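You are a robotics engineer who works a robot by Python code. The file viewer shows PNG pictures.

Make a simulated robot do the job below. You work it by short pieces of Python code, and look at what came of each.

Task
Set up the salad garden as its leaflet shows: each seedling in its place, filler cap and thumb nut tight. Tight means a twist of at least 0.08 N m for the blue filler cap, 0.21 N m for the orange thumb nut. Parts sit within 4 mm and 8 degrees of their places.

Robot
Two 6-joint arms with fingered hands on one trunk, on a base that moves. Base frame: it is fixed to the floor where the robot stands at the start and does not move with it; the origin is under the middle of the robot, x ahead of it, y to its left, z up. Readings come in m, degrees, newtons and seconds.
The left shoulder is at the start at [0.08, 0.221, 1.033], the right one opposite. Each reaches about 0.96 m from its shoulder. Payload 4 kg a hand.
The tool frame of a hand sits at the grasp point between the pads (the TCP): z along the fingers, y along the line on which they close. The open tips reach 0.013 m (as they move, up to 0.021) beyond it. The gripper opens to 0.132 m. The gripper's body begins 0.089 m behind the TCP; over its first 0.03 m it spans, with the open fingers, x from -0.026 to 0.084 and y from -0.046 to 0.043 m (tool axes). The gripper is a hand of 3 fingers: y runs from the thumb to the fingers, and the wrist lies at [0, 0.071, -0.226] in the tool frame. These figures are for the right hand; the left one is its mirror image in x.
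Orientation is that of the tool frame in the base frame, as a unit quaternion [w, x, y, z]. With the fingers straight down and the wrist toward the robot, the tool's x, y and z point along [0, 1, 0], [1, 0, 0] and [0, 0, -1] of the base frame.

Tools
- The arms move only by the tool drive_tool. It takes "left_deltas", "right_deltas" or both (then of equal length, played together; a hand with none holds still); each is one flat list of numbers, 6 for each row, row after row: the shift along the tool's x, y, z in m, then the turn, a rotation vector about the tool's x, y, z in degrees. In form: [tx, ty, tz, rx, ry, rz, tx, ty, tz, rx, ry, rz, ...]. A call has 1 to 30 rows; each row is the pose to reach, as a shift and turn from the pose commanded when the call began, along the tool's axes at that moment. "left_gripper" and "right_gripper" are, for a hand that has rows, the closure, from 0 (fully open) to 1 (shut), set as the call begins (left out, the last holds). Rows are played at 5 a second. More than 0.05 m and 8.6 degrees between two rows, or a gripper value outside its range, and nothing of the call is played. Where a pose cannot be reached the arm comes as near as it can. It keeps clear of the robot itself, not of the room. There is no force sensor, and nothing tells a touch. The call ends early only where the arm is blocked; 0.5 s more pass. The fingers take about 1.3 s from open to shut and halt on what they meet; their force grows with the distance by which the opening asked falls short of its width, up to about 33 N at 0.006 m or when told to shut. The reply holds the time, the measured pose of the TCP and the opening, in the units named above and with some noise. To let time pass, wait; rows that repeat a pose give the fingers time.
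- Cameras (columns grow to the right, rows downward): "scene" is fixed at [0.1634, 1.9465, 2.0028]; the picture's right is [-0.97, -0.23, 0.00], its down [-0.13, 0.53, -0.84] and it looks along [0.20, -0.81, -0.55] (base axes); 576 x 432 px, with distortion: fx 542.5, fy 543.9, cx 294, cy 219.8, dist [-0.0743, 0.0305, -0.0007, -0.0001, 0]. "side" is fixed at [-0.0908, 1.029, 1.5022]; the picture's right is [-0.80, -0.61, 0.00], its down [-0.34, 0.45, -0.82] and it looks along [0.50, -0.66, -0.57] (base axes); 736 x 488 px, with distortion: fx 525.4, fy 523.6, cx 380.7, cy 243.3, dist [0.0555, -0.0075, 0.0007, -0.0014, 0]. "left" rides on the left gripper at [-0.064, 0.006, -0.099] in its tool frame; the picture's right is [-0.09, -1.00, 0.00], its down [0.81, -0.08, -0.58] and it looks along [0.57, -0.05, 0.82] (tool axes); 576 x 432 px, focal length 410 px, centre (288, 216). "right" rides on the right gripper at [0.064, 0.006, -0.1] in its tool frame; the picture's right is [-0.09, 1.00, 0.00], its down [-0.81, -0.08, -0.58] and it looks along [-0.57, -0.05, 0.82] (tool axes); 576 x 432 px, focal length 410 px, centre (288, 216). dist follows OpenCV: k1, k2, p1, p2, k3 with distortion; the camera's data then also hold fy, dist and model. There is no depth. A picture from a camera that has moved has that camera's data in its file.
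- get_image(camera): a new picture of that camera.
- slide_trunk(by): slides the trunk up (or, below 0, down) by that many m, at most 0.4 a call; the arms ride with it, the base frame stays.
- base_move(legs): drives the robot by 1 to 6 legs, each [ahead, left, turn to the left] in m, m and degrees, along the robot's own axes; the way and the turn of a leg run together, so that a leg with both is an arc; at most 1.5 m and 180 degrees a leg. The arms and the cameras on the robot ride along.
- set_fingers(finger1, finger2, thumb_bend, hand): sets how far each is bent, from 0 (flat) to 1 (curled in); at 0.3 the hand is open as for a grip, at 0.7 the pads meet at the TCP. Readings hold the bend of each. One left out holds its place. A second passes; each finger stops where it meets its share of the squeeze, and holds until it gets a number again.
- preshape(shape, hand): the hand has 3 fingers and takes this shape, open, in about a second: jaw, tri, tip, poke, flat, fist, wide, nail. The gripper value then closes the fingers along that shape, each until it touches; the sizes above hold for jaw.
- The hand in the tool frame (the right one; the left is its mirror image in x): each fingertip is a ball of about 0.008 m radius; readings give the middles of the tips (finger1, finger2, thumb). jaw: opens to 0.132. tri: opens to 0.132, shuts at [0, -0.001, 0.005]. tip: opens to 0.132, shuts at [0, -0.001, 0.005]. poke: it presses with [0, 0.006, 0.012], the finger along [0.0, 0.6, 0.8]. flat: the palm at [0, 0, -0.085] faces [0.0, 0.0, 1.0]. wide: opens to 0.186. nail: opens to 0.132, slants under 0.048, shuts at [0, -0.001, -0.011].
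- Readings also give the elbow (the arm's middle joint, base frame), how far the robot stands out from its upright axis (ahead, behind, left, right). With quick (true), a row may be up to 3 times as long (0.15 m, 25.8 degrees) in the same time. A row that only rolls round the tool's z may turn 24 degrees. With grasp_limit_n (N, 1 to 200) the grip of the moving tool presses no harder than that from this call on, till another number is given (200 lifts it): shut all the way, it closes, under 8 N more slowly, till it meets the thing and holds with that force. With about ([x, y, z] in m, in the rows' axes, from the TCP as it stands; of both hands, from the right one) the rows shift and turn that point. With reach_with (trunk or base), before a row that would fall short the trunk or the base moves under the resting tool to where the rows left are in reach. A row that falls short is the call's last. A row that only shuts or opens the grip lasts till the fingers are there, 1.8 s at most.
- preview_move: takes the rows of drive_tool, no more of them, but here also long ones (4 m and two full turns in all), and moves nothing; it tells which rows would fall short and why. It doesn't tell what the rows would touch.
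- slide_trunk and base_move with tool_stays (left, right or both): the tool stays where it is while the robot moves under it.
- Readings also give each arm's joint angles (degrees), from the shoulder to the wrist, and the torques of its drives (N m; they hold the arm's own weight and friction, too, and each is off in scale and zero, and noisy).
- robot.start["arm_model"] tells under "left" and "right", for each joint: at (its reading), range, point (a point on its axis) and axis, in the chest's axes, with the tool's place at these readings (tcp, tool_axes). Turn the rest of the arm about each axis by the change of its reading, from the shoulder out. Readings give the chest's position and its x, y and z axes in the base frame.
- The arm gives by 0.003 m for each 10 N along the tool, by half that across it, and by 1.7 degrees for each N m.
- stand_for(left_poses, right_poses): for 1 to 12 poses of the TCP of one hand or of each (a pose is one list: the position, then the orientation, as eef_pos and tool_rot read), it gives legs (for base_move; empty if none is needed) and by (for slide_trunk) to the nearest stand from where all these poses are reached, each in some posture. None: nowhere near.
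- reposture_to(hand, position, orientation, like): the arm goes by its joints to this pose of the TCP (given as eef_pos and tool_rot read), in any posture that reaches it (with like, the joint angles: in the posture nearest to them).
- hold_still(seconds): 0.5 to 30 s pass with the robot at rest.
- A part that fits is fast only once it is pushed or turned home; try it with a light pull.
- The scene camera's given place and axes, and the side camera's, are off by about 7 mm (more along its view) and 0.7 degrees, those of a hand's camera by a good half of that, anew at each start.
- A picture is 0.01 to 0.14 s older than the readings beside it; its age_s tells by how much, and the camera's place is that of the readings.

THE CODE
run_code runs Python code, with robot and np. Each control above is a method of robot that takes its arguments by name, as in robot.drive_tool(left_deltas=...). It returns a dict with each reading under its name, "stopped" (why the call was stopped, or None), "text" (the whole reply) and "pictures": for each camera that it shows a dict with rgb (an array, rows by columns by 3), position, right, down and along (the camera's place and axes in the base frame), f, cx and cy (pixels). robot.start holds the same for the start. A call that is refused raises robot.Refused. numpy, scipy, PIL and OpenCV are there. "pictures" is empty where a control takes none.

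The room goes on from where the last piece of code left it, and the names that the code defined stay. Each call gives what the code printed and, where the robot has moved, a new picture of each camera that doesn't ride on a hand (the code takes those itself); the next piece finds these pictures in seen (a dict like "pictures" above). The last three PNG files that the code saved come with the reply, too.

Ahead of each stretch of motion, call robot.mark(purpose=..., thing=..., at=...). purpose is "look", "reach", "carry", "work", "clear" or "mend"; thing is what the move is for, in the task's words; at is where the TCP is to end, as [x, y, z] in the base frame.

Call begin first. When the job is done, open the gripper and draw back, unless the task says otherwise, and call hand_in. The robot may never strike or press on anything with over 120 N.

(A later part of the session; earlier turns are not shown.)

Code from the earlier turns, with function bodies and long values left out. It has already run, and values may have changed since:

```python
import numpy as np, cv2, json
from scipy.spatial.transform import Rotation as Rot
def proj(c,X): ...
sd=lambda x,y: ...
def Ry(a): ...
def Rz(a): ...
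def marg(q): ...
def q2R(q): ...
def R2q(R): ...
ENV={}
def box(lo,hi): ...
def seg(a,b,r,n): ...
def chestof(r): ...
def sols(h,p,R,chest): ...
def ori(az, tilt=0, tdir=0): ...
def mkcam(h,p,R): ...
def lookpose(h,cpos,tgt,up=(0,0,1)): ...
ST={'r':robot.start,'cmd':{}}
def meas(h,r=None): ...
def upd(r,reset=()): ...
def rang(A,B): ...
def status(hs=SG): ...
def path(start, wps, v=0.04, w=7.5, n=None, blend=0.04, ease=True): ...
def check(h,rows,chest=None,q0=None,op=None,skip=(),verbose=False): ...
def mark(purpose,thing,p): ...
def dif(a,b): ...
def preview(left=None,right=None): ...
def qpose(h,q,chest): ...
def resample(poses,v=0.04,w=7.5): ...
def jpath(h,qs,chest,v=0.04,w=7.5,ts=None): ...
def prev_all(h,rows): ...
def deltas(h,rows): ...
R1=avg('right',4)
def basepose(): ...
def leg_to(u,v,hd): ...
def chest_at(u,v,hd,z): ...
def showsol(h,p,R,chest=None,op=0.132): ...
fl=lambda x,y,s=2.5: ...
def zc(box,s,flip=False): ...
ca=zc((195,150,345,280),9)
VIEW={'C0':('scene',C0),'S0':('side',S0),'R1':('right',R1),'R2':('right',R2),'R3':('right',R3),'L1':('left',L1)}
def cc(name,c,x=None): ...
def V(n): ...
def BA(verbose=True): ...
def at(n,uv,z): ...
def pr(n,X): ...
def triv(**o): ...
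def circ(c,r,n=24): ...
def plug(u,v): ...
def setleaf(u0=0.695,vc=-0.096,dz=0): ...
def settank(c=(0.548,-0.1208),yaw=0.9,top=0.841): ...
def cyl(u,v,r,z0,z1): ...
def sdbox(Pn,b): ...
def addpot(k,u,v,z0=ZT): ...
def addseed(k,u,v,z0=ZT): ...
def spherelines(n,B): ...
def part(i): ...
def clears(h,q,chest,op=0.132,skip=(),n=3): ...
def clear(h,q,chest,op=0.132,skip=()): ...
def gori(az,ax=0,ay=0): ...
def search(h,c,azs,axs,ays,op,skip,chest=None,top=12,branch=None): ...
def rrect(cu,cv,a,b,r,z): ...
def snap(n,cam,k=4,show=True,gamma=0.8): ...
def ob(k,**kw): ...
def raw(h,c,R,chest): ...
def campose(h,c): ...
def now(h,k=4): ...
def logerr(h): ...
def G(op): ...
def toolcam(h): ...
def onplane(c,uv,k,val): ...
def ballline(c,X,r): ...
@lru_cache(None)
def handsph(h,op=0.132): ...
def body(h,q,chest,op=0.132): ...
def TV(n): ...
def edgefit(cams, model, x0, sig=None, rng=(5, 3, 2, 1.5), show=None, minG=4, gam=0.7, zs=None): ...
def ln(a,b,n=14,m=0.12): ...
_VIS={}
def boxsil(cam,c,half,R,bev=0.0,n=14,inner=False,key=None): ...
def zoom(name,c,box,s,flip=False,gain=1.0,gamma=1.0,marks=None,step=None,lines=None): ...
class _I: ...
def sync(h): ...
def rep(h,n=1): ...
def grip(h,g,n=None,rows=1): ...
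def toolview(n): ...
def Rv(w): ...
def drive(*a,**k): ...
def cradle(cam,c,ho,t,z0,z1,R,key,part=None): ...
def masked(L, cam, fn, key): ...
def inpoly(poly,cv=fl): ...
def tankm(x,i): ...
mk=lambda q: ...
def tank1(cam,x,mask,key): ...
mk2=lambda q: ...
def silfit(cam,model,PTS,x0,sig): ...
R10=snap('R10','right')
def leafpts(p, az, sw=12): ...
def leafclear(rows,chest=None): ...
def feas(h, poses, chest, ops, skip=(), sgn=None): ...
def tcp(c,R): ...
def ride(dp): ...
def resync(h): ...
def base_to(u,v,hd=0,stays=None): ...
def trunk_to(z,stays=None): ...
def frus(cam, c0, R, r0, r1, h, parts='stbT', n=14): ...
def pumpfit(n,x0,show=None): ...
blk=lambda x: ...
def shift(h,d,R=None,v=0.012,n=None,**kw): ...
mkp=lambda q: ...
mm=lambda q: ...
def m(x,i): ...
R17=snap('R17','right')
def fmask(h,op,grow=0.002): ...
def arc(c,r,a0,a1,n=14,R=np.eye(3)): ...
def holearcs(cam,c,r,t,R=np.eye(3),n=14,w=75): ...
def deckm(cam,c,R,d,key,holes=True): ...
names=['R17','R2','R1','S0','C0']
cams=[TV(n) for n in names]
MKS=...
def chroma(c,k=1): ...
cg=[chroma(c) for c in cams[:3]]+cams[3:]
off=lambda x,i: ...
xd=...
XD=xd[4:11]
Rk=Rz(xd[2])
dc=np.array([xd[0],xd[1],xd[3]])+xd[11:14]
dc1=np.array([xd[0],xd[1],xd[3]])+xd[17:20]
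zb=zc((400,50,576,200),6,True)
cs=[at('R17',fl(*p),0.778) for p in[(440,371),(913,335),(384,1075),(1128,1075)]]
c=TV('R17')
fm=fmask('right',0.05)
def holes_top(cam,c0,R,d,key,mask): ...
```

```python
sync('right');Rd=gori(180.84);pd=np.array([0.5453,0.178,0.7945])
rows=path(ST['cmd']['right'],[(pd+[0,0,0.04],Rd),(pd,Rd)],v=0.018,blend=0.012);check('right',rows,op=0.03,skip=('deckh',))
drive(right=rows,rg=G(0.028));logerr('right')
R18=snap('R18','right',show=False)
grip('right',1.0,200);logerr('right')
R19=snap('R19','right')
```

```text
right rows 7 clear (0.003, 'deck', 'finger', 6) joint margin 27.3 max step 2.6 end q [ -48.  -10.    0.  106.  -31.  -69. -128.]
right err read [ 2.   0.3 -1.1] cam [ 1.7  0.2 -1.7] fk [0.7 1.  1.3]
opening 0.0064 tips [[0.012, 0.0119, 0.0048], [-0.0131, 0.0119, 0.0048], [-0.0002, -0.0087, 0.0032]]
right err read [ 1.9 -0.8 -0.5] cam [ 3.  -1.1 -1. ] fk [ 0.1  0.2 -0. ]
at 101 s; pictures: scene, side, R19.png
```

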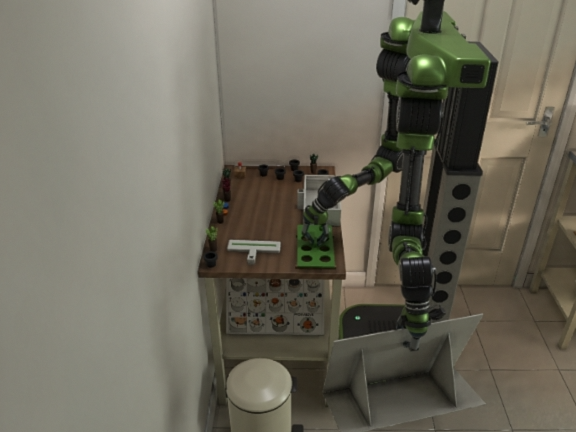

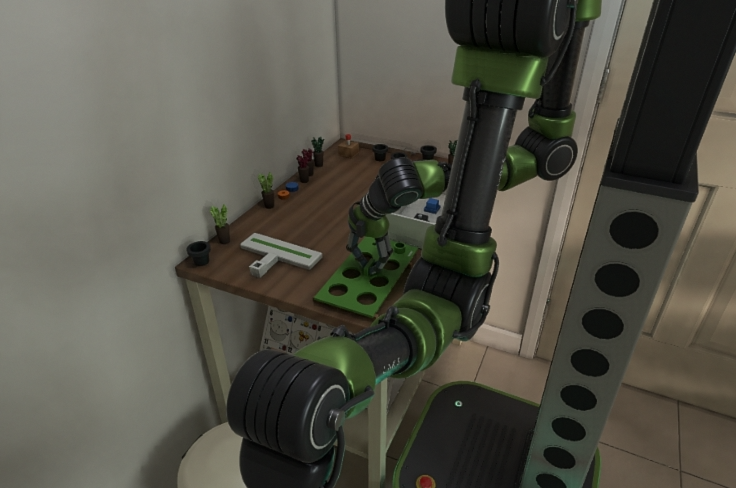

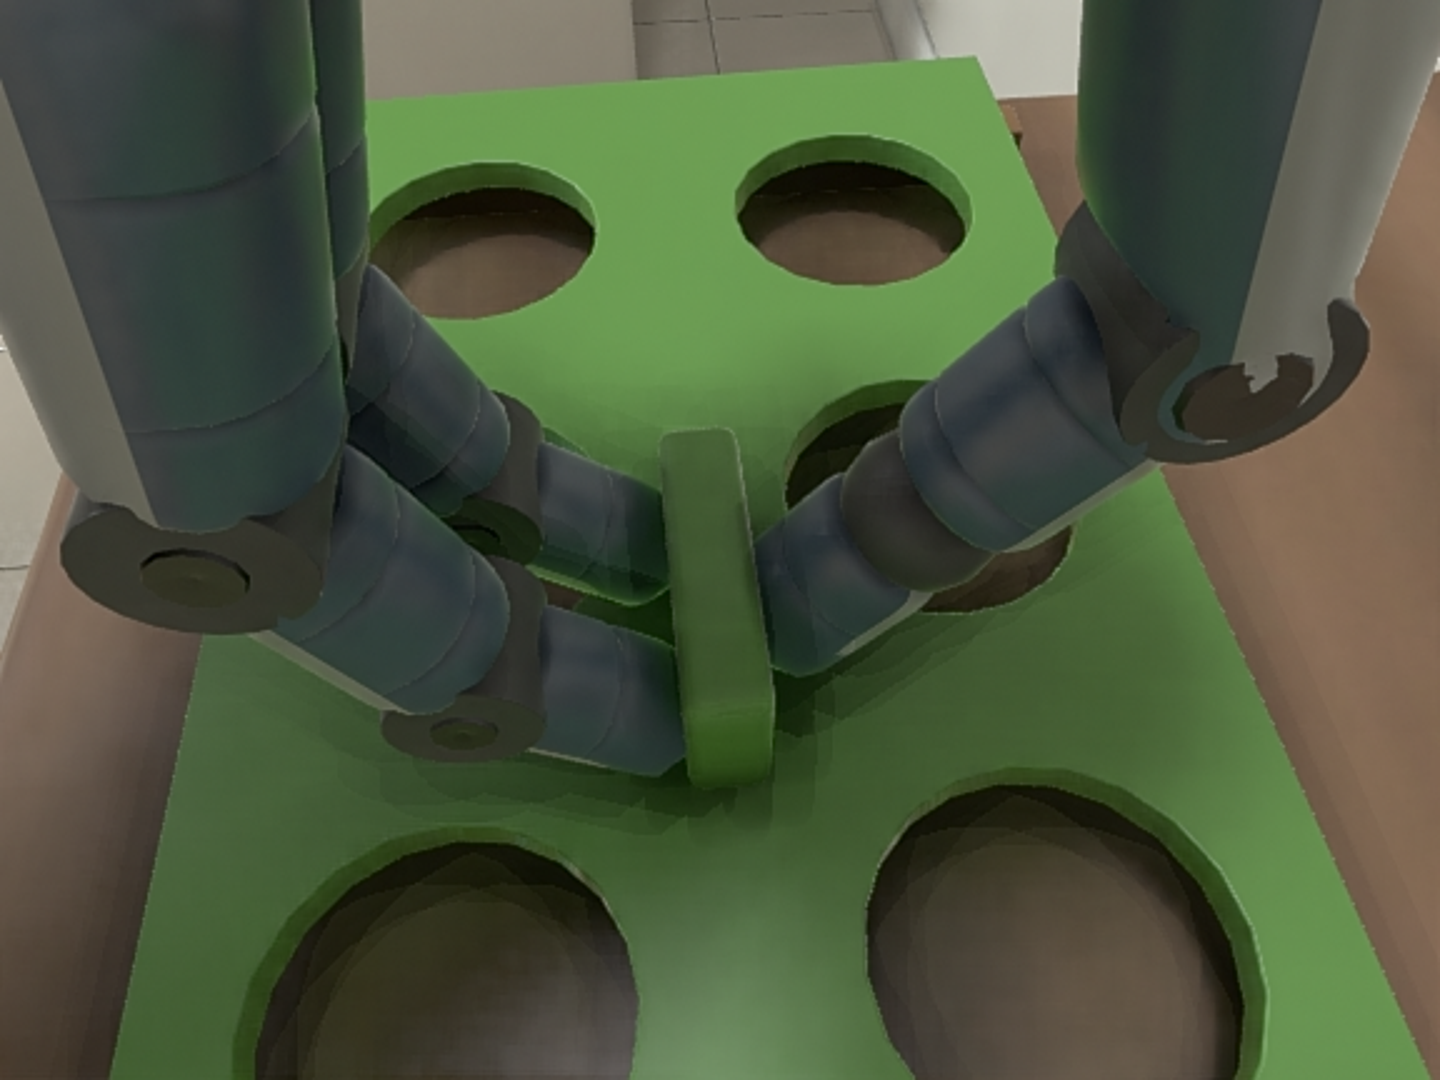

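```python
del ENV['deck'],ENV['deckh']
pT=np.array([0.5175,-0.1135,0.857])
mark('carry','deck',pT)
shift('right',[0,0,0.092],v=0.02);logerr('right');print(ST['r']['right_opening'],ST['r']['right_joint torques'])
R20=snap('R20','right',show=False)
d=np.abs(R20['rgb']-R19['rgb'])[150:300,200:380].mean();print('change in hand',d)
zoom('a.png',R20,(0,0,576,432),1.5,flip=True)
```

```text
right err read [ 1.  -0.3  0.1] cam [ 1.3 -0.9 -0.6] fk [-0.3 -0.1  0.7]
0.0064 [-1.38, 8.77, 1.79, 8.17, -0.74, 0.55, -0.22]
change in hand 9.544083333333333
at 102 s; pictures: scene, side, a.png
```

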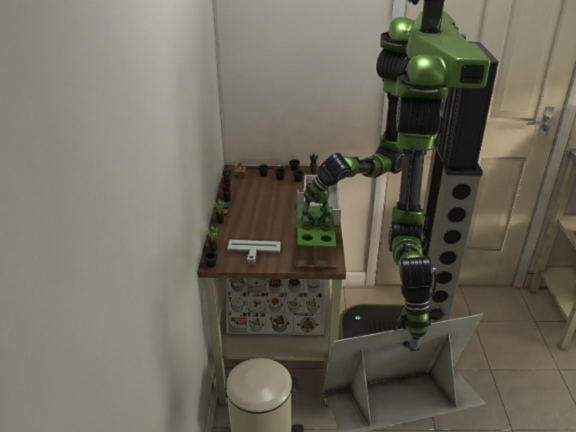

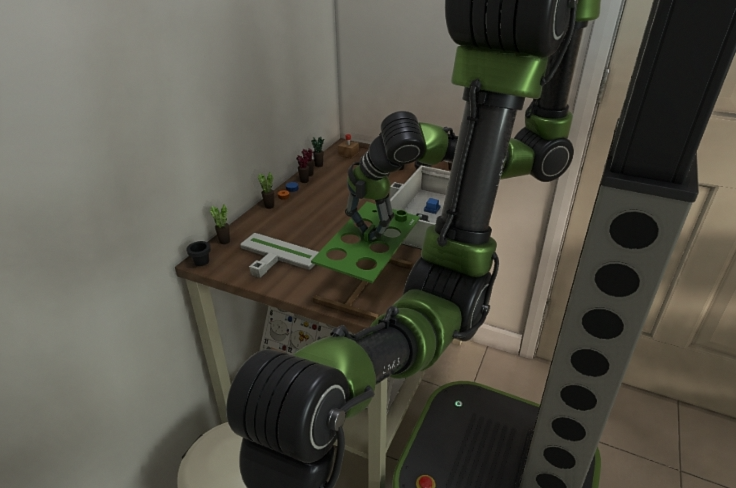

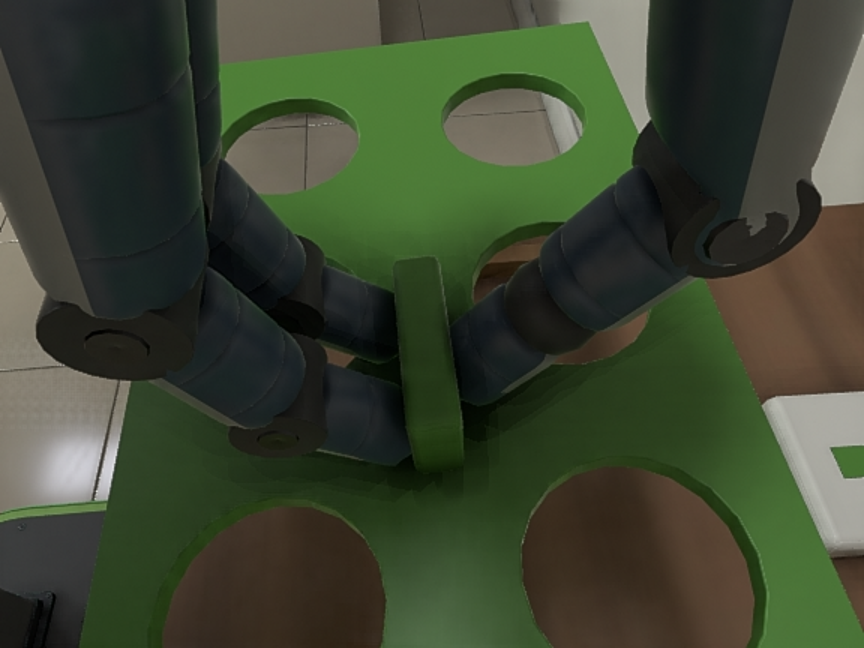

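```python
DD=[0.034,0.0880,0.0650,0.0212,0.0682,0.1335]
def deckL(cam,c0,R,key,mask,d=DD,far=True):
    L=[]
    for su in(1,-1):
        for k in range(3):
            a=holearcs(cam,c0+R@[su*d[0],d[1]-k*d[2],0],d[3],0.0045,R,w=80);L.append(a[0])
    for su in(1,-1):L.append(ln(c0+R@[su*d[4],d[5],0],c0+R@[su*d[4],-0.06,0],30,0.02))
    L.append(ln(c0+R@[d[4],d[5],0],c0+R@[-d[4],d[5],0],20,0.05))
    return masked(L,cam,mask,key)
Rd0=Rd.T@Rz(0.84)
def deckfit(n,x0,show=None,rng=(4,3,2,1.5),op=0.006):
    _VIS.clear();tv=toolview(n);fm=fmask('right',op,0.003)
    x=edgefit([tv],lambda x,i:deckL(tv,x[:3],Rd0@Rv(x[3:6]),'dk',fm),x0,rng=rng,show=show,zs=2)
    p,R=campose('right',VIEW[n][1]);return x,p+R@x[:3],R@Rd0@Rv(x[3:6])
rv=lambda R:np.degrees(Rot.from_matrix(R).as_rotvec())
xk,c_,Rk=deckfit('R18',[-0.002,0.002,0.0155,0,0,0],op=0.028);print('R18',c_,rv(Rk))
xk,c_,Rk=deckfit('R19',xk);print('R19',c_,rv(Rk))
xk,c_,Rk=deckfit('R20',xk+[0,0,0,0,-4,0],'a.png',rng=(8,5,3,2,1.5));print('R20',c_,rv(Rk))
```

```text
fit n 66 / 86 med px 0.21 p85 0.41 x [-0.0011  0.0018  0.0172  0.3102  0.0008  0.0669]
R18 [0.5452 0.1792 0.7756] [0.1908 0.001  0.8932]
fit n 52 / 71 med px 0.17 p85 0.5 x [-0.0013  0.0016  0.0156  0.3825 -0.7632  0.2721]
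R19 [0.5466 0.1781 0.7779] [ 0.1862 -0.5979  1.1161]
fit n 50 / 69 med px 0.28 p85 0.59 x [-0.0015  0.0011  0.0158  0.863  -3.3495  0.193 ]
R20 [0.5455 0.1786 0.8701] [ 0.7525 -3.1387  1.0102]
at 102 s; pictures: a.png
```

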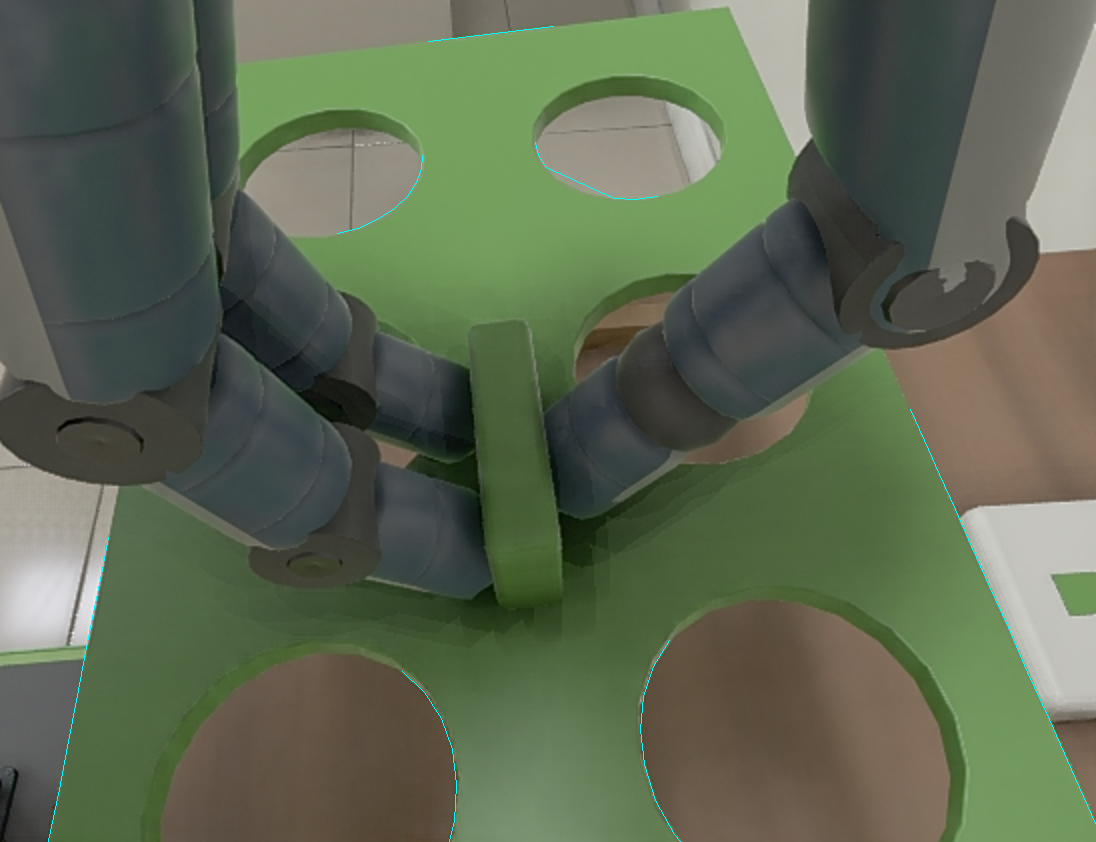

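```python
def fmask(h,op,grow=0.002):
    H=handsph(h,round(op,3))[16:].copy();tc=toolcam(h);m=np.zeros((432,576),np.uint8)
    for k in range(3):
        F=H[11*k:11*k+11];F[:5,1]+=np.sign(F[0,1])*np.linspace(0.007,0.001,5);F[:5,3]=0.0095
        for a,b in zip(F[:-1],F[1:]):
            for s in np.linspace(0,1,4):
                x=a+s*(b-a)
                if (x[:3]-tc['position'])@tc['along']>0.03: cv2.fillConvexPoly(m,ballline(tc,x[:3],x[3]+grow).round().astype(np.int32),1)
    f_=lambda q:m[np.clip(q[:,1].round().astype(int),0,431),np.clip(q[:,0].round().astype(int),0,575)]>0
    f_.m=m;return f_
def deckfit(n,x0,show=None,rng=(4,3,2,1.5),op=0.006):
    _VIS.clear();tv=toolview(n);fm=fmask('right',op,0.001)
    x=edgefit([tv],lambda x,i:deckL(tv,x[:3],Rd0@Rv(x[3:6]),'dk',fm),x0,rng=rng,show=show,zs=2)
    p,R=campose('right',VIEW[n][1]);return x,p+R@x[:3],R@Rd0@Rv(x[3:6])
xk,c_,Rk=deckfit('R20',xk,rng=(3,2,1.5));print('R20',c_,rv(Rk))
base_to(0.185,0.0)
Rh=Rz(-0.37)@(Rd0@Rv(xk[3:6])).T;ph=np.array([0.5175,-0.1135,0.859])-Rh@xk[:3]
rows=path(ST['cmd']['right'],[(ph+[0,0.02,0.008],Rh),(ph,Rh)],v=0.025,blend=0.015);check('right',rows,op=0.006)
drive(right=rows);logerr('right')
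R21=snap('R21','right');S9=snap('S9','side',6,False);C9=snap('C9','scene',6,False)
```

```text
fit n 63 / 86 med px 0.24 p85 0.61 x [-0.0015  0.0011  0.0158  0.8928 -3.3917  0.3065]
R20 [0.5454 0.1786 0.8701] [ 0.7828 -3.1807  1.1237]
base [ 0.1862 -0.0018  0.6   ] None
right rows 7 clear (0.032, 'tankL', 'finger', 0) joint margin 16.6 max step 4.1 end q [ -29.  -24.    0.  130.  -19.  -75. -150.]
right err read [ 0.  -2.3 -0.9] cam [-0.7 -1.9 -0.9] fk [-1.9 -1.9 -0.7]
at 107 s; pictures: scene, side, R21.png
```

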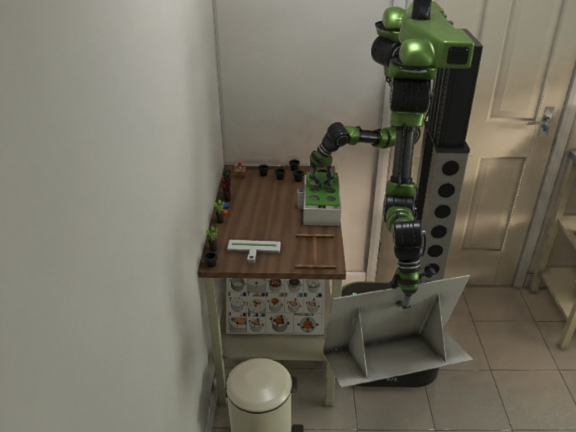

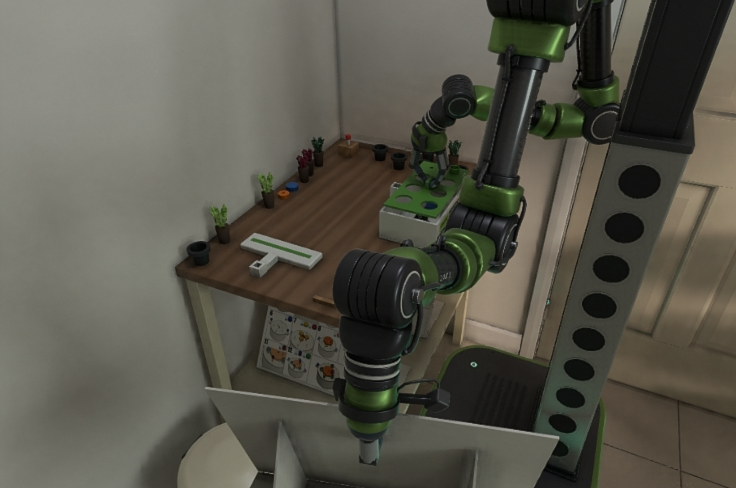

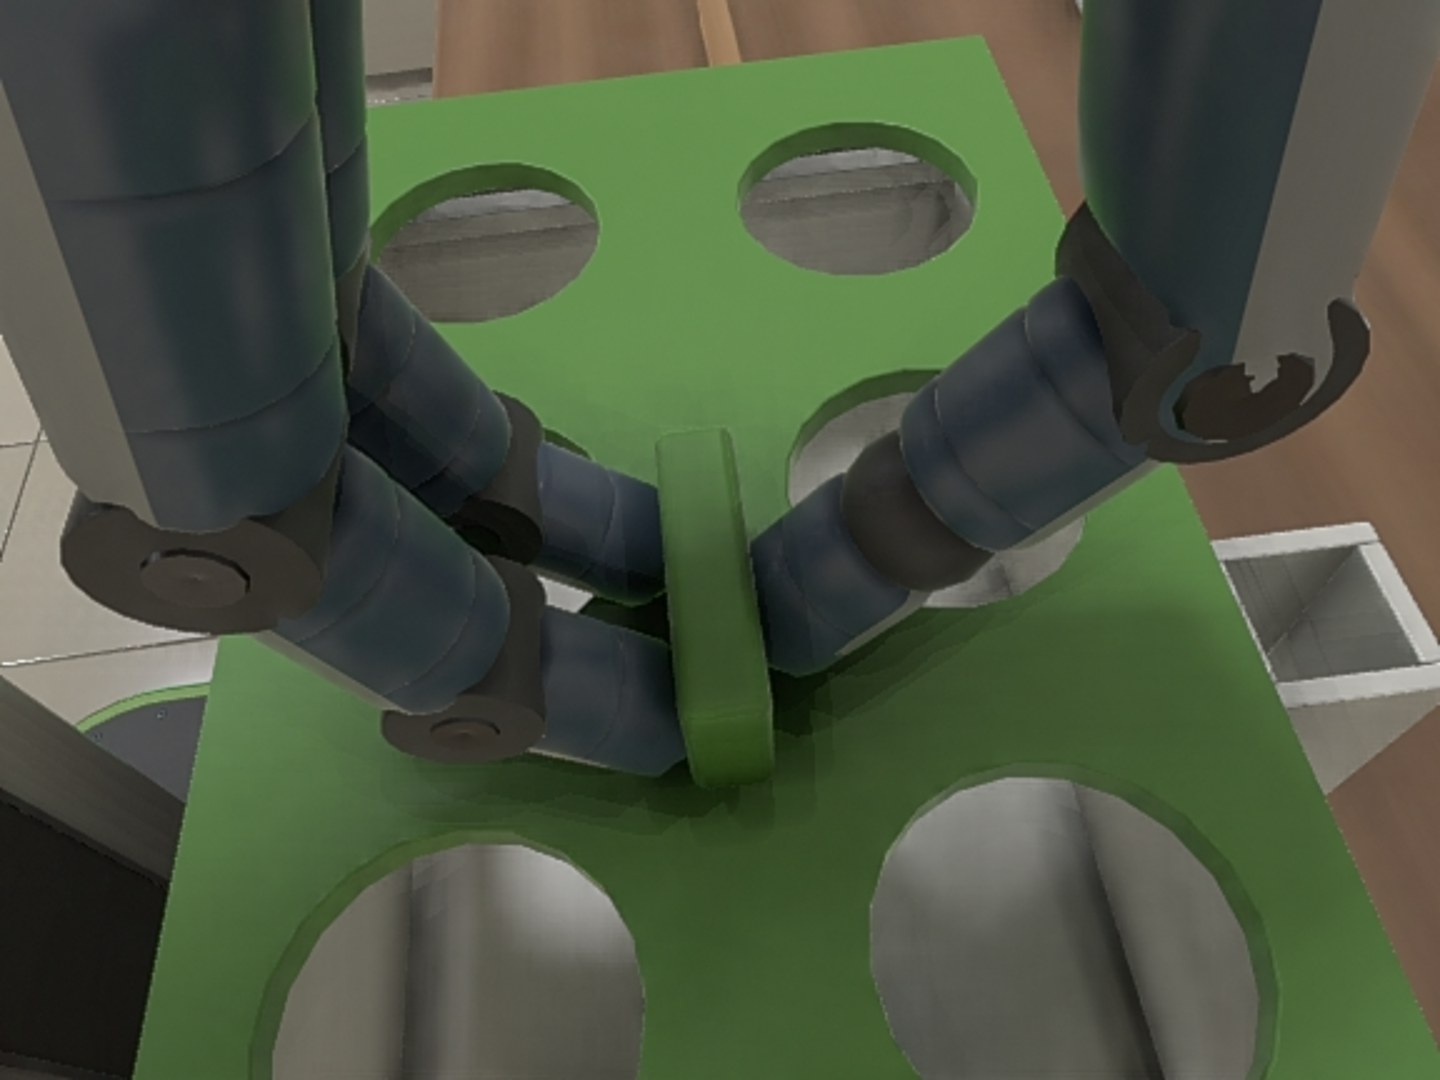

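```python
xk,c_,Rk=deckfit('R21',xk,rng=(3,2,1.5));print('deck',c_,rv(Rk))
print('R21 sock',[at('R21',fl(*p),0.842) for p in[(1368,523),(1357,546),(1419,664),(1278,683),(1215,541),(1290,709)]])
zoom('a.png',R10,(190,280,270,330),12,flip=True,gamma=0.8);zoom('b.png',R21,(0,130,100,230),9,flip=True,gamma=0.8)
zoom('c.png',S9,(370,155,480,255),10,gamma=0.7)
```

```text
fit n 62 / 86 med px 0.2 p85 0.43 x [-0.0019  0.0012  0.0158  0.8019 -3.6278  0.145 ]
deck [ 0.5167 -0.1151  0.8582] [-0.1163 -0.276  -0.7362]
R21 sock [array([ 0.6192, -0.0995,  0.842 ]), array([ 0.6157, -0.1033,  0.842 ]), array([ 0.6151, -0.1235,  0.842 ]), array([ 0.5948, -0.1236,  0.842 ]), array([ 0.5952, -0.0992,  0.842 ]), array([ 0.5947, -0.1276,  0.842 ])]
at 107 s; pictures: a.png, b.png, c.png
```

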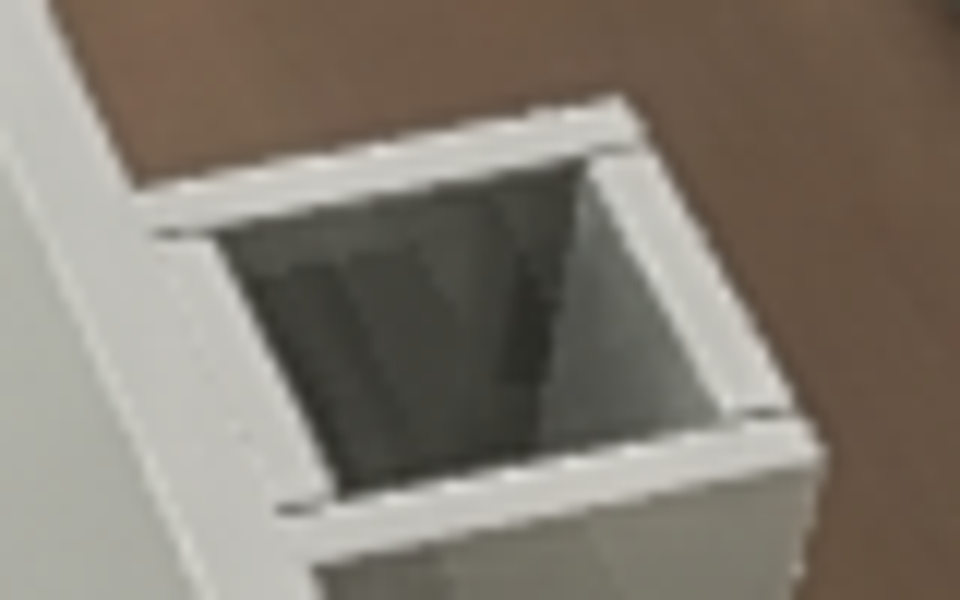

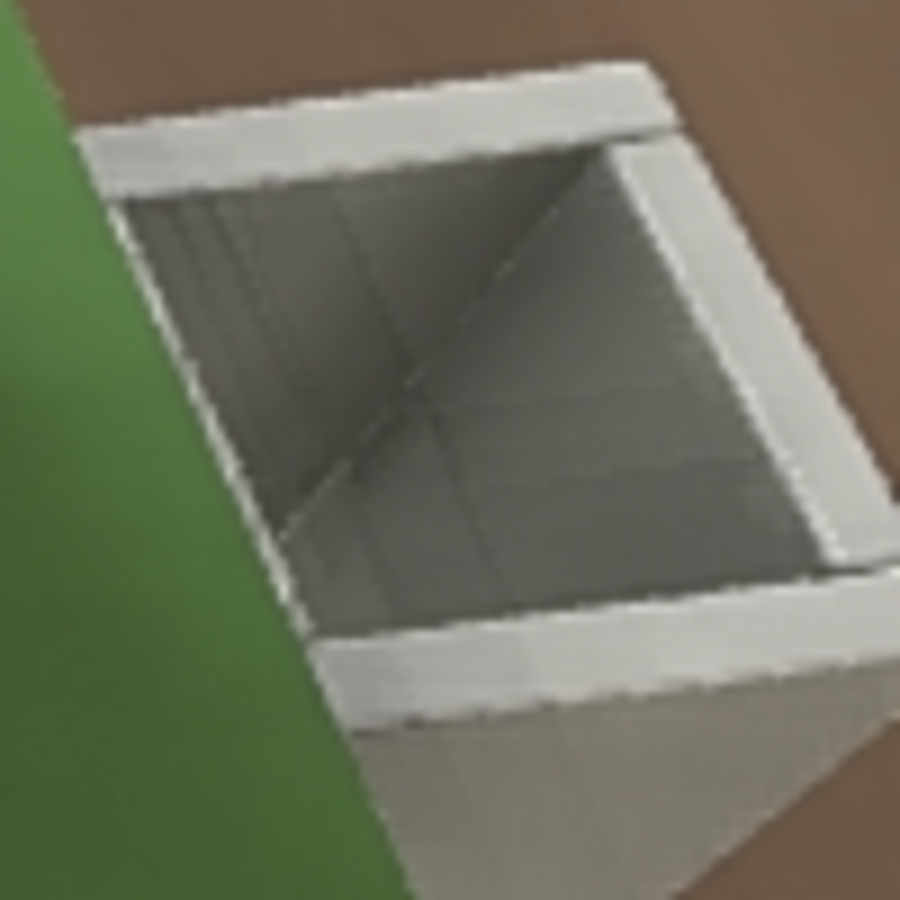

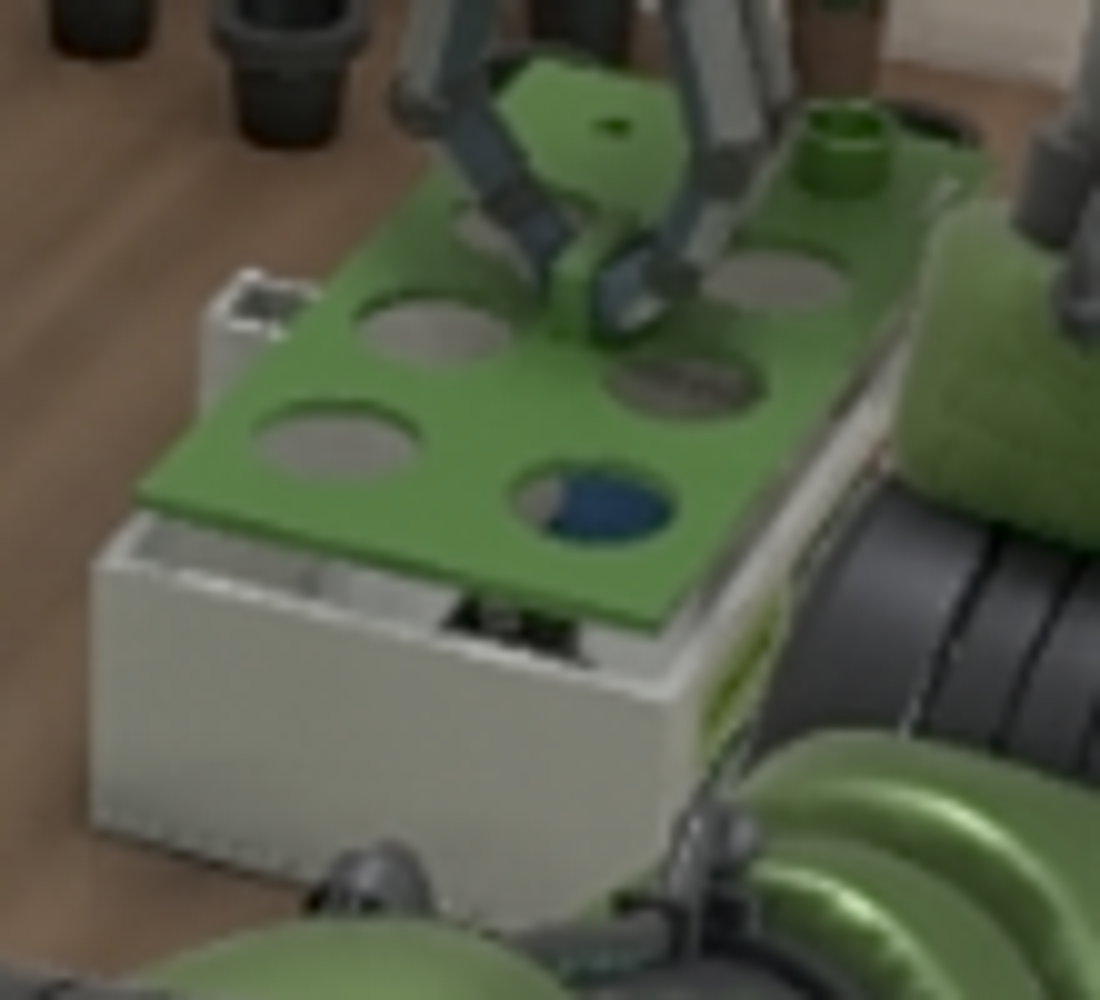

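```python
za=zc((190,280,270,330),12,True);zb=zc((0,130,100,230),9,True)
A=np.array([at('R10',za(*p),0.842) for p in[(587,157),(725,415),(337,497),(213,235)]]);B=np.array([at('R21',zb(*p),0.842) for p in[(607,147),(828,568),(317,640),(122,200)]])
print(A,A.mean(0),'\n',B,B.mean(0))
_VIS.clear();cams=[TV('R10'),TV('R4')]
fm0=[fmask('right',0.042),fmask('right',0.132)]
def rim(cam,x,d,i):
    R=Rz(x[2]);c0=np.array([x[0],x[1],d[4]]);L=[]
    for a,b in((d[0],d[1]),(d[2],d[3])):
        C=np.array([[a,b,0],[a,-b,0],[-a,-b,0],[-a,b,0]])@R.T+c0
        L+=[ln(C[0],C[1],40,0.03),ln(C[1],C[2],20),ln(C[2],C[3],40,0.03),ln(C[3],C[0],20)]
    return masked(L,cam,fm0[i],('rim',i))
xr=edgefit(cams,lambda x,i:rim(cams[i],x[3*i:3*i+3],np.r_[x[6:],0.842],i),[0.5182,-0.1133,-0.35,0.5485,-0.1205,1.0,0.0745,0.14,0.0692,0.1345],rng=(3,2,1.5),show='a.png')
```

```text
[[ 0.6169 -0.104   0.842 ]
 [ 0.6166 -0.124   0.842 ]
 [ 0.5957 -0.1243  0.842 ]
 [ 0.5959 -0.1044  0.842 ]] [ 0.6063 -0.1142  0.842 ] 
 [[ 0.6159 -0.1033  0.842 ]
 [ 0.6154 -0.1233  0.842 ]
 [ 0.5948 -0.1235  0.842 ]
 [ 0.5952 -0.1028  0.842 ]] [ 0.6053 -0.1133  0.842 ]
fit n 237 / 249 med px 0.14 p85 0.29 x [ 0.5181 -0.1135 -0.2333  0.5479 -0.1212  1.1636  0.0748  0.1398  0.0689  0.1342]
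at 107 s; pictures: a.png
```

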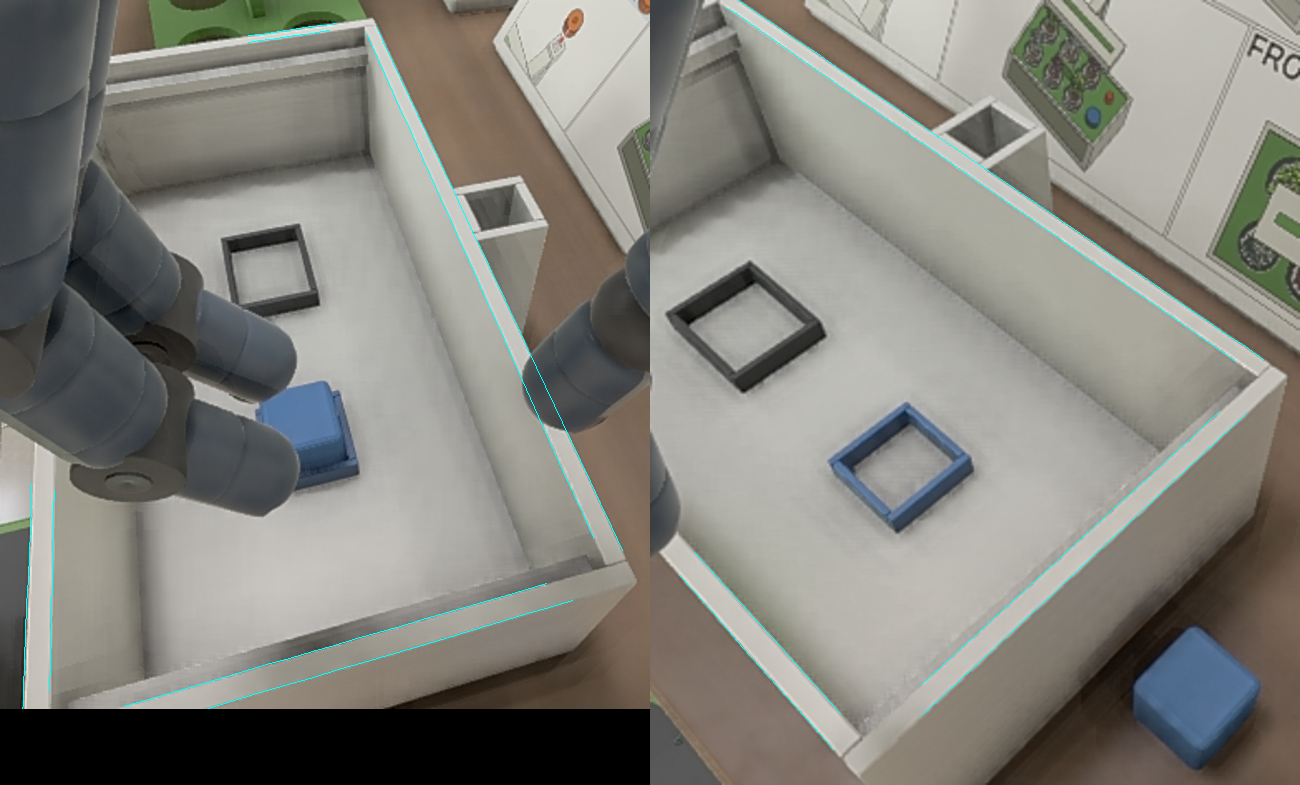

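```python
pc,Rc_=ST['cmd']['right'];Rn=Rz(0.42)@Ry(0.25)@Rc_;pn=pc+[0.0004,0.0018,0]
drive(right=[(pn-[0,0,0.002],Rn),(pn-[0,0,0.005],Rn),(pn-[0,0,0.008],Rn),(pn-[0,0,0.011],Rn),(pn-[0,0,0.014],Rn),(pn-[0,0,0.0155],Rn)]);logerr('right');print(ST['r']['right_joint torques'])
R22=snap('R22','right');xk2,c_,Rk=deckfit('R22',xk,rng=(5,3,2,1.5));print('deck',c_,rv(Rk))
```

```text
right err read [-0.8 -1.5  0. ] cam [ 0.1 -2.1 -0.4] fk [-2.6 -1.6  0.8]
[-0.95, 3.58, 1.77, 8.8, -0.79, 1.2, -0.19]
fit n 48 / 86 med px 0.23 p85 0.49 x [-0.0013  0.0012  0.0138  0.0152 -5.3025  0.3831]
deck [ 0.518  -0.114   0.8452] [-0.8778 -1.9093  0.0774]
at 108 s; pictures: scene, side, R22.png
```

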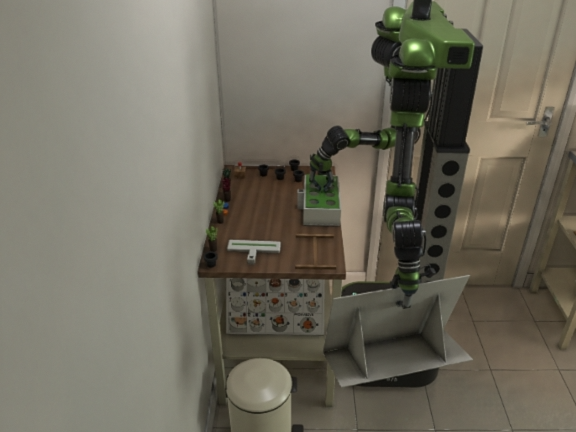

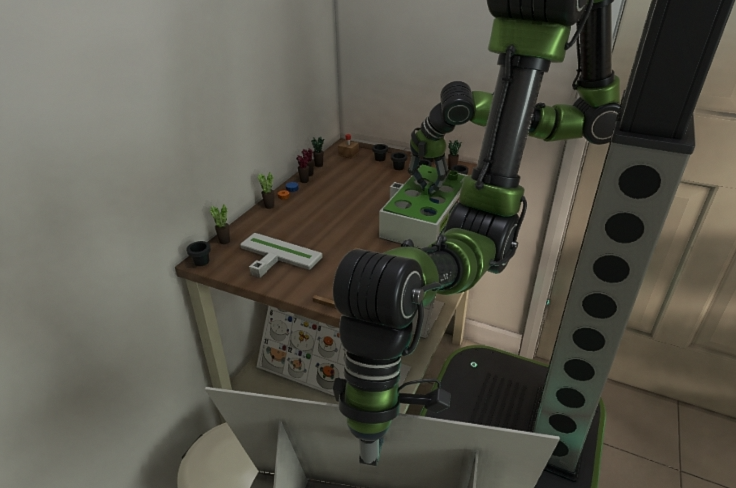

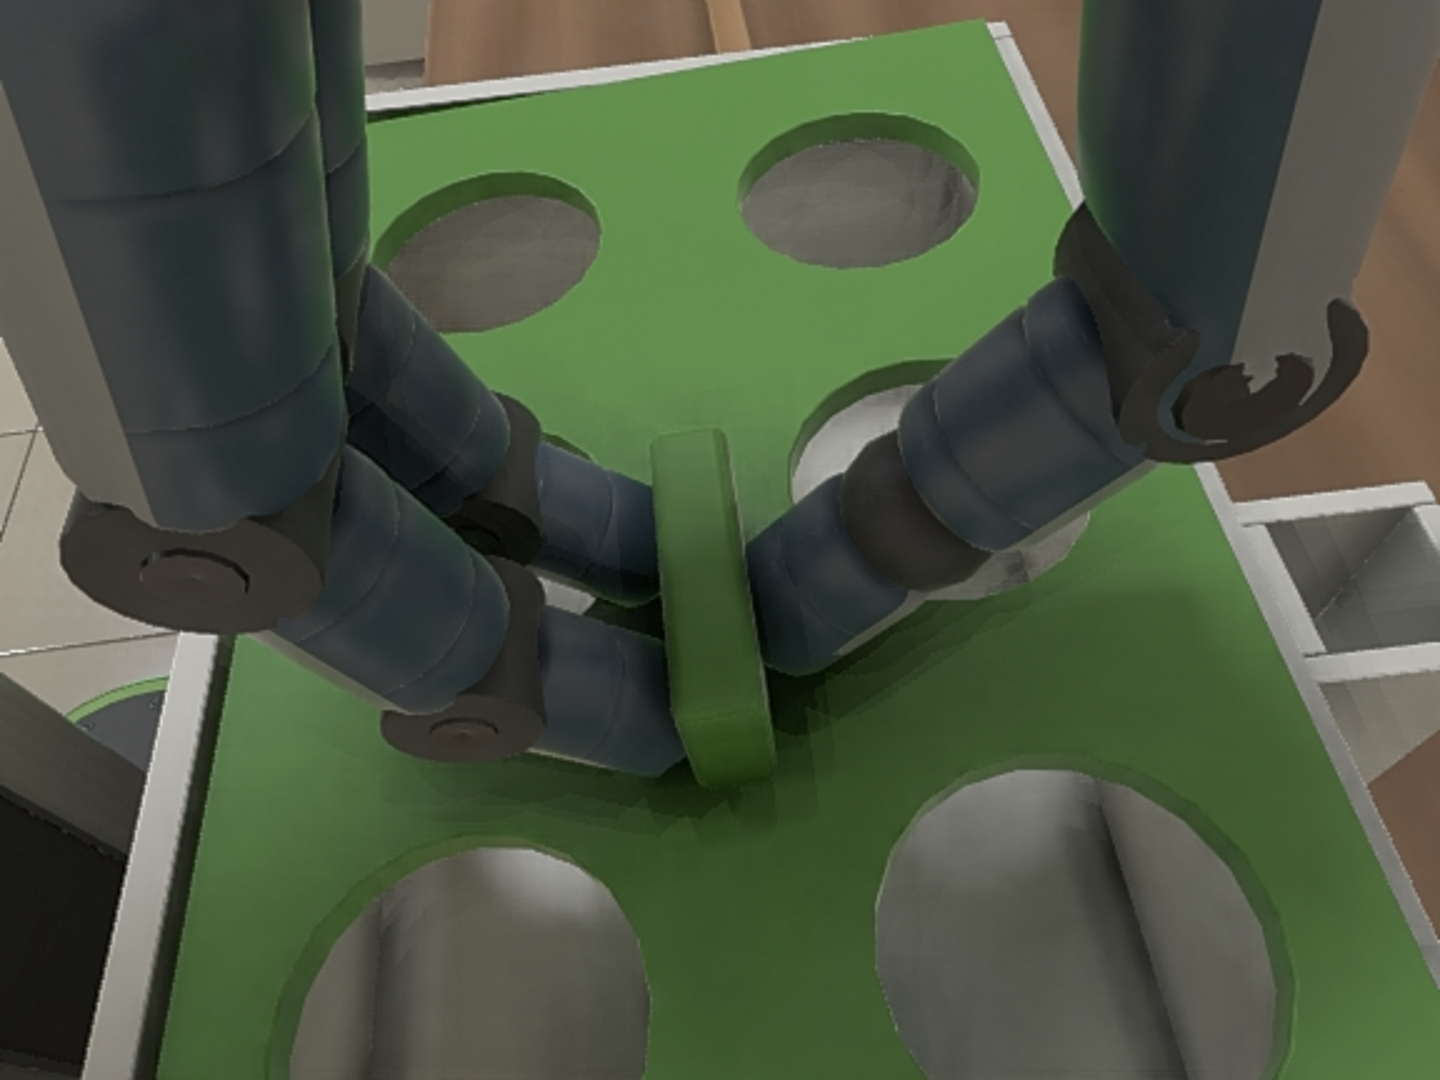

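```python
import inspect
status()
print(ST['cmd'])
```

```text
left p [0.3061 0.647  0.9209] err mm [ 0.2 -4.3  2.8] rot [ 0.1 -0.1  0. ] open 0.0 q [84.0, 10.0, 0.0, 106.7, -8.2, -93.8, -162.2]
right p [ 0.5191 -0.1145  0.8593] err mm [-0.8 -1.5  0. ] rot [-0.2 -0.4  0. ] open 0.0062 q [-29.9, -23.9, 0.0, 128.0, -19.2, -72.7, -149.2]
t 108.3 stopped None chest [ 0.1873 -0.003   1.4007]
{'left': (array([0.3059, 0.6514, 0.9181]), array([[ 0.9683,  0.2412,  0.0646],
       [ 0.2496, -0.9309, -0.2667],
       [-0.0042,  0.2744, -0.9616]])), 'right': (array([ 0.5199, -0.113 ,  0.8593]), array([[-0.0039, -0.998 , -0.0635],
       [-0.9999,  0.0049, -0.0155],
       [ 0.0158,  0.0635, -0.9979]]))}
at 108 s; pictures: none, as the robot has not moved
```

```python
c=snap('R23','right');s=snap('S23','side',show=False)
zoom('S23z.png',s,(330,130,560,330),5,gamma=0.8)
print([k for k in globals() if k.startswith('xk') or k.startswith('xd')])
print(xk)
```

```text
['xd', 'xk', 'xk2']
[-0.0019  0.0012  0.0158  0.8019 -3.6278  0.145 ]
at 108 s; pictures: R23.png, S23z.png
```

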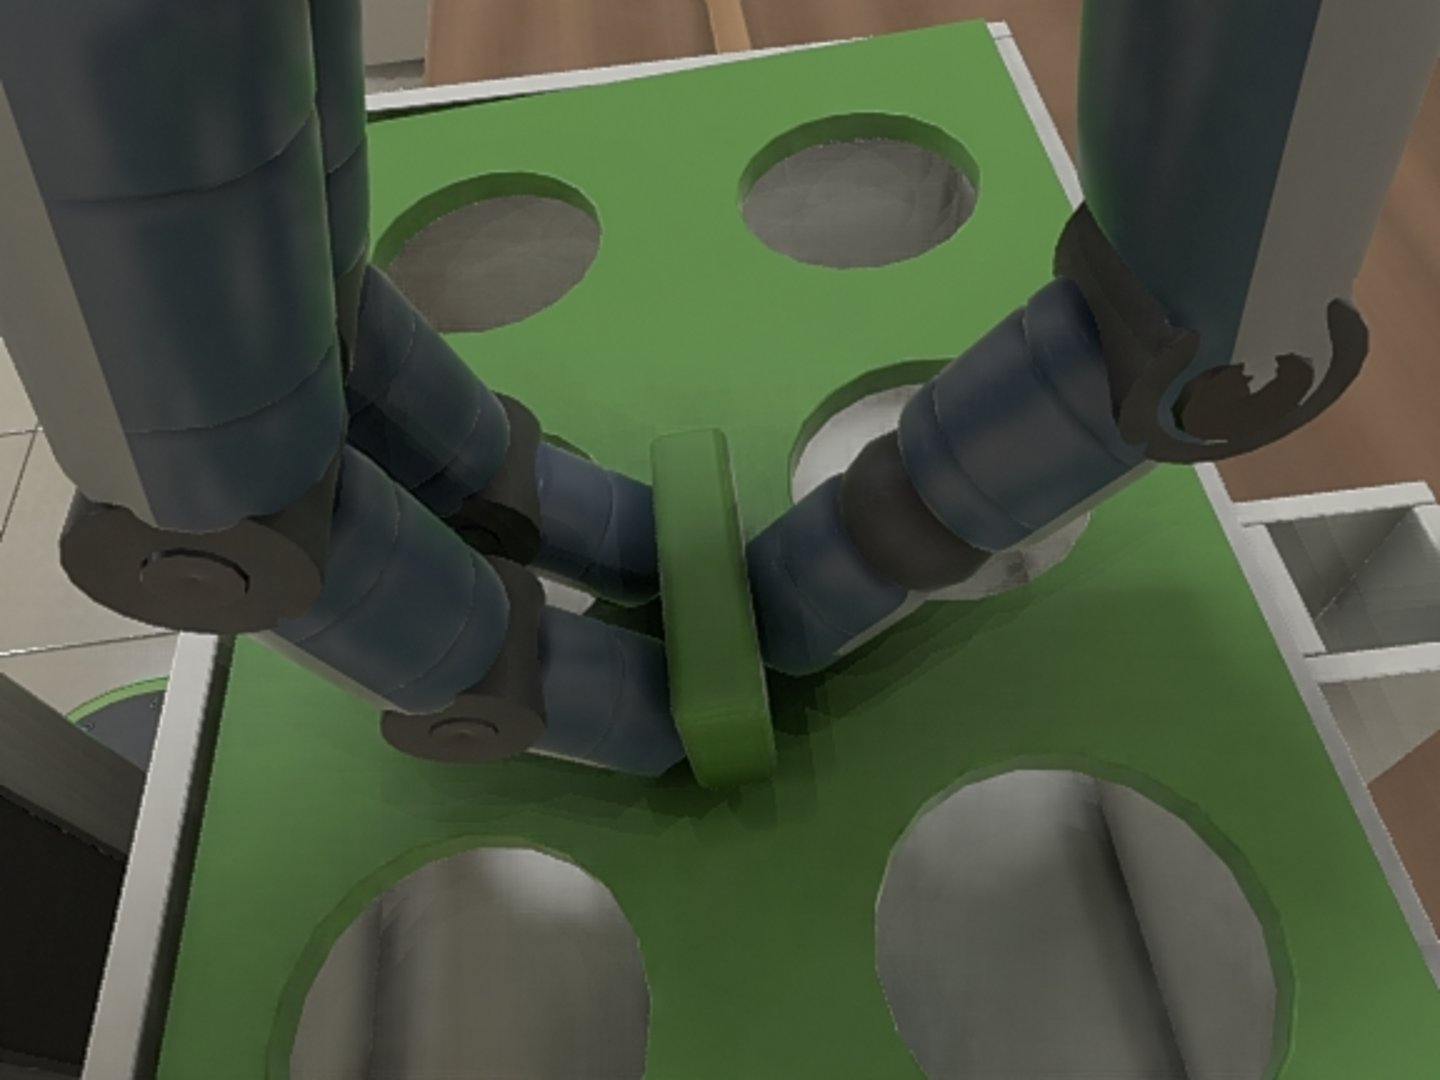

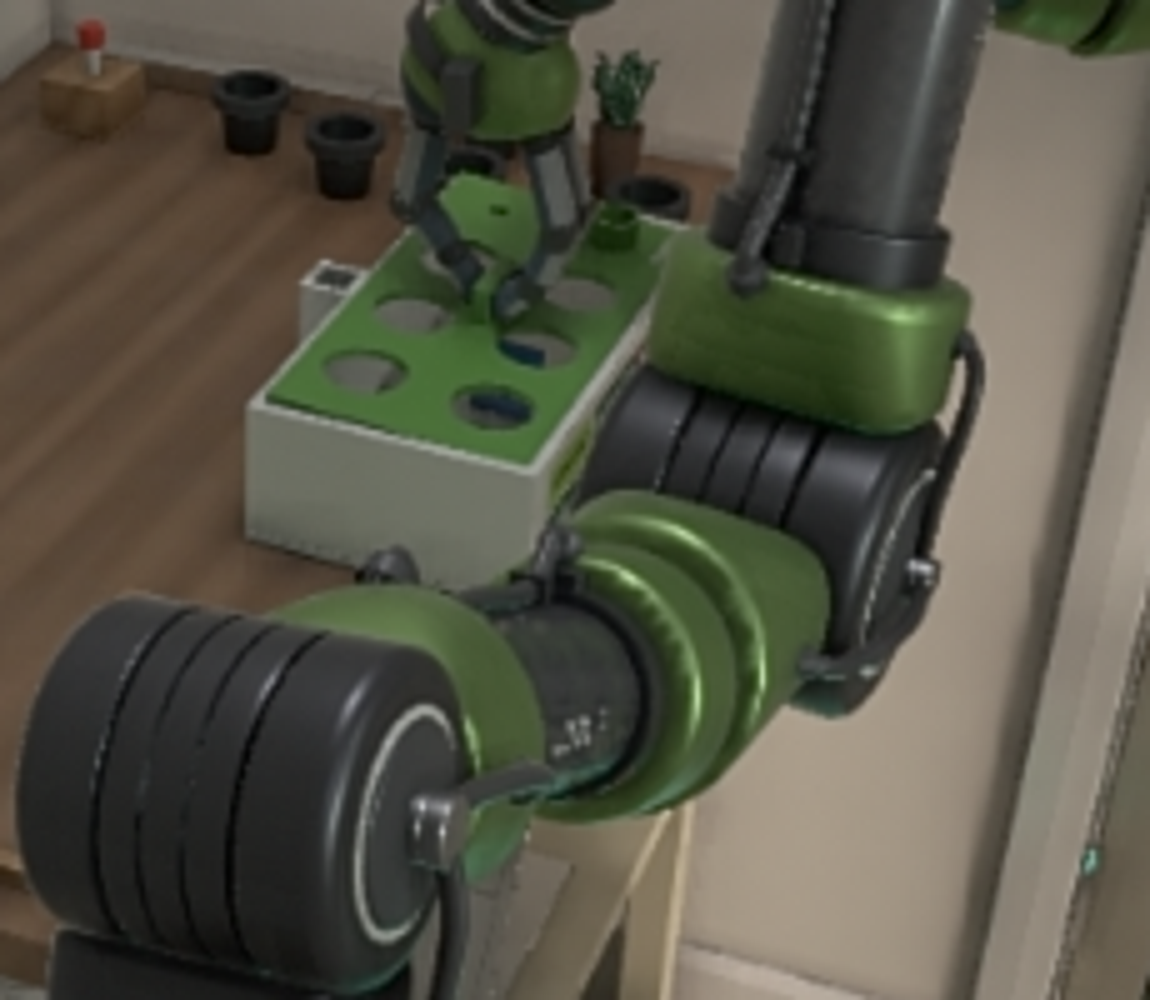

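```python
mark('carry','deck into the tank',(0.518,-0.113,0.851))
r=shift('right',(-0.002,0,0),n=2)
status()
c=snap('R24','right')
x,p,R=deckfit('R24',xk,show='R24fit.png');print(x,p,rv(R))
```

```text
left p [0.3066 0.647  0.9208] err mm [ 0.7 -4.4  2.7] rot [ 0.1  0.  -0. ] open 0.0 q [84.0, 10.0, 0.0, 106.7, -8.2, -93.8, -162.2]
right p [ 0.5177 -0.115   0.8589] err mm [-0.3 -2.  -0.4] rot [ 0.1 -0.2 -0. ] open 0.0062 q [-30.1, -24.2, 0.0, 128.2, -19.4, -72.7, -148.9]
t 109.1 stopped None chest [ 0.188  -0.0026  1.4003]
fit n 56 / 86 med px 0.2 p85 0.59 x [-0.0014  0.001   0.0152  0.4955 -4.9584  0.1855]
[-0.0014  0.001   0.0152  0.4955 -4.9584  0.1855] [ 0.5166 -0.1142  0.8431] [-0.4976 -1.5519 -0.1338]
at 109 s; pictures: scene, side, R24.png, R24fit.png
```

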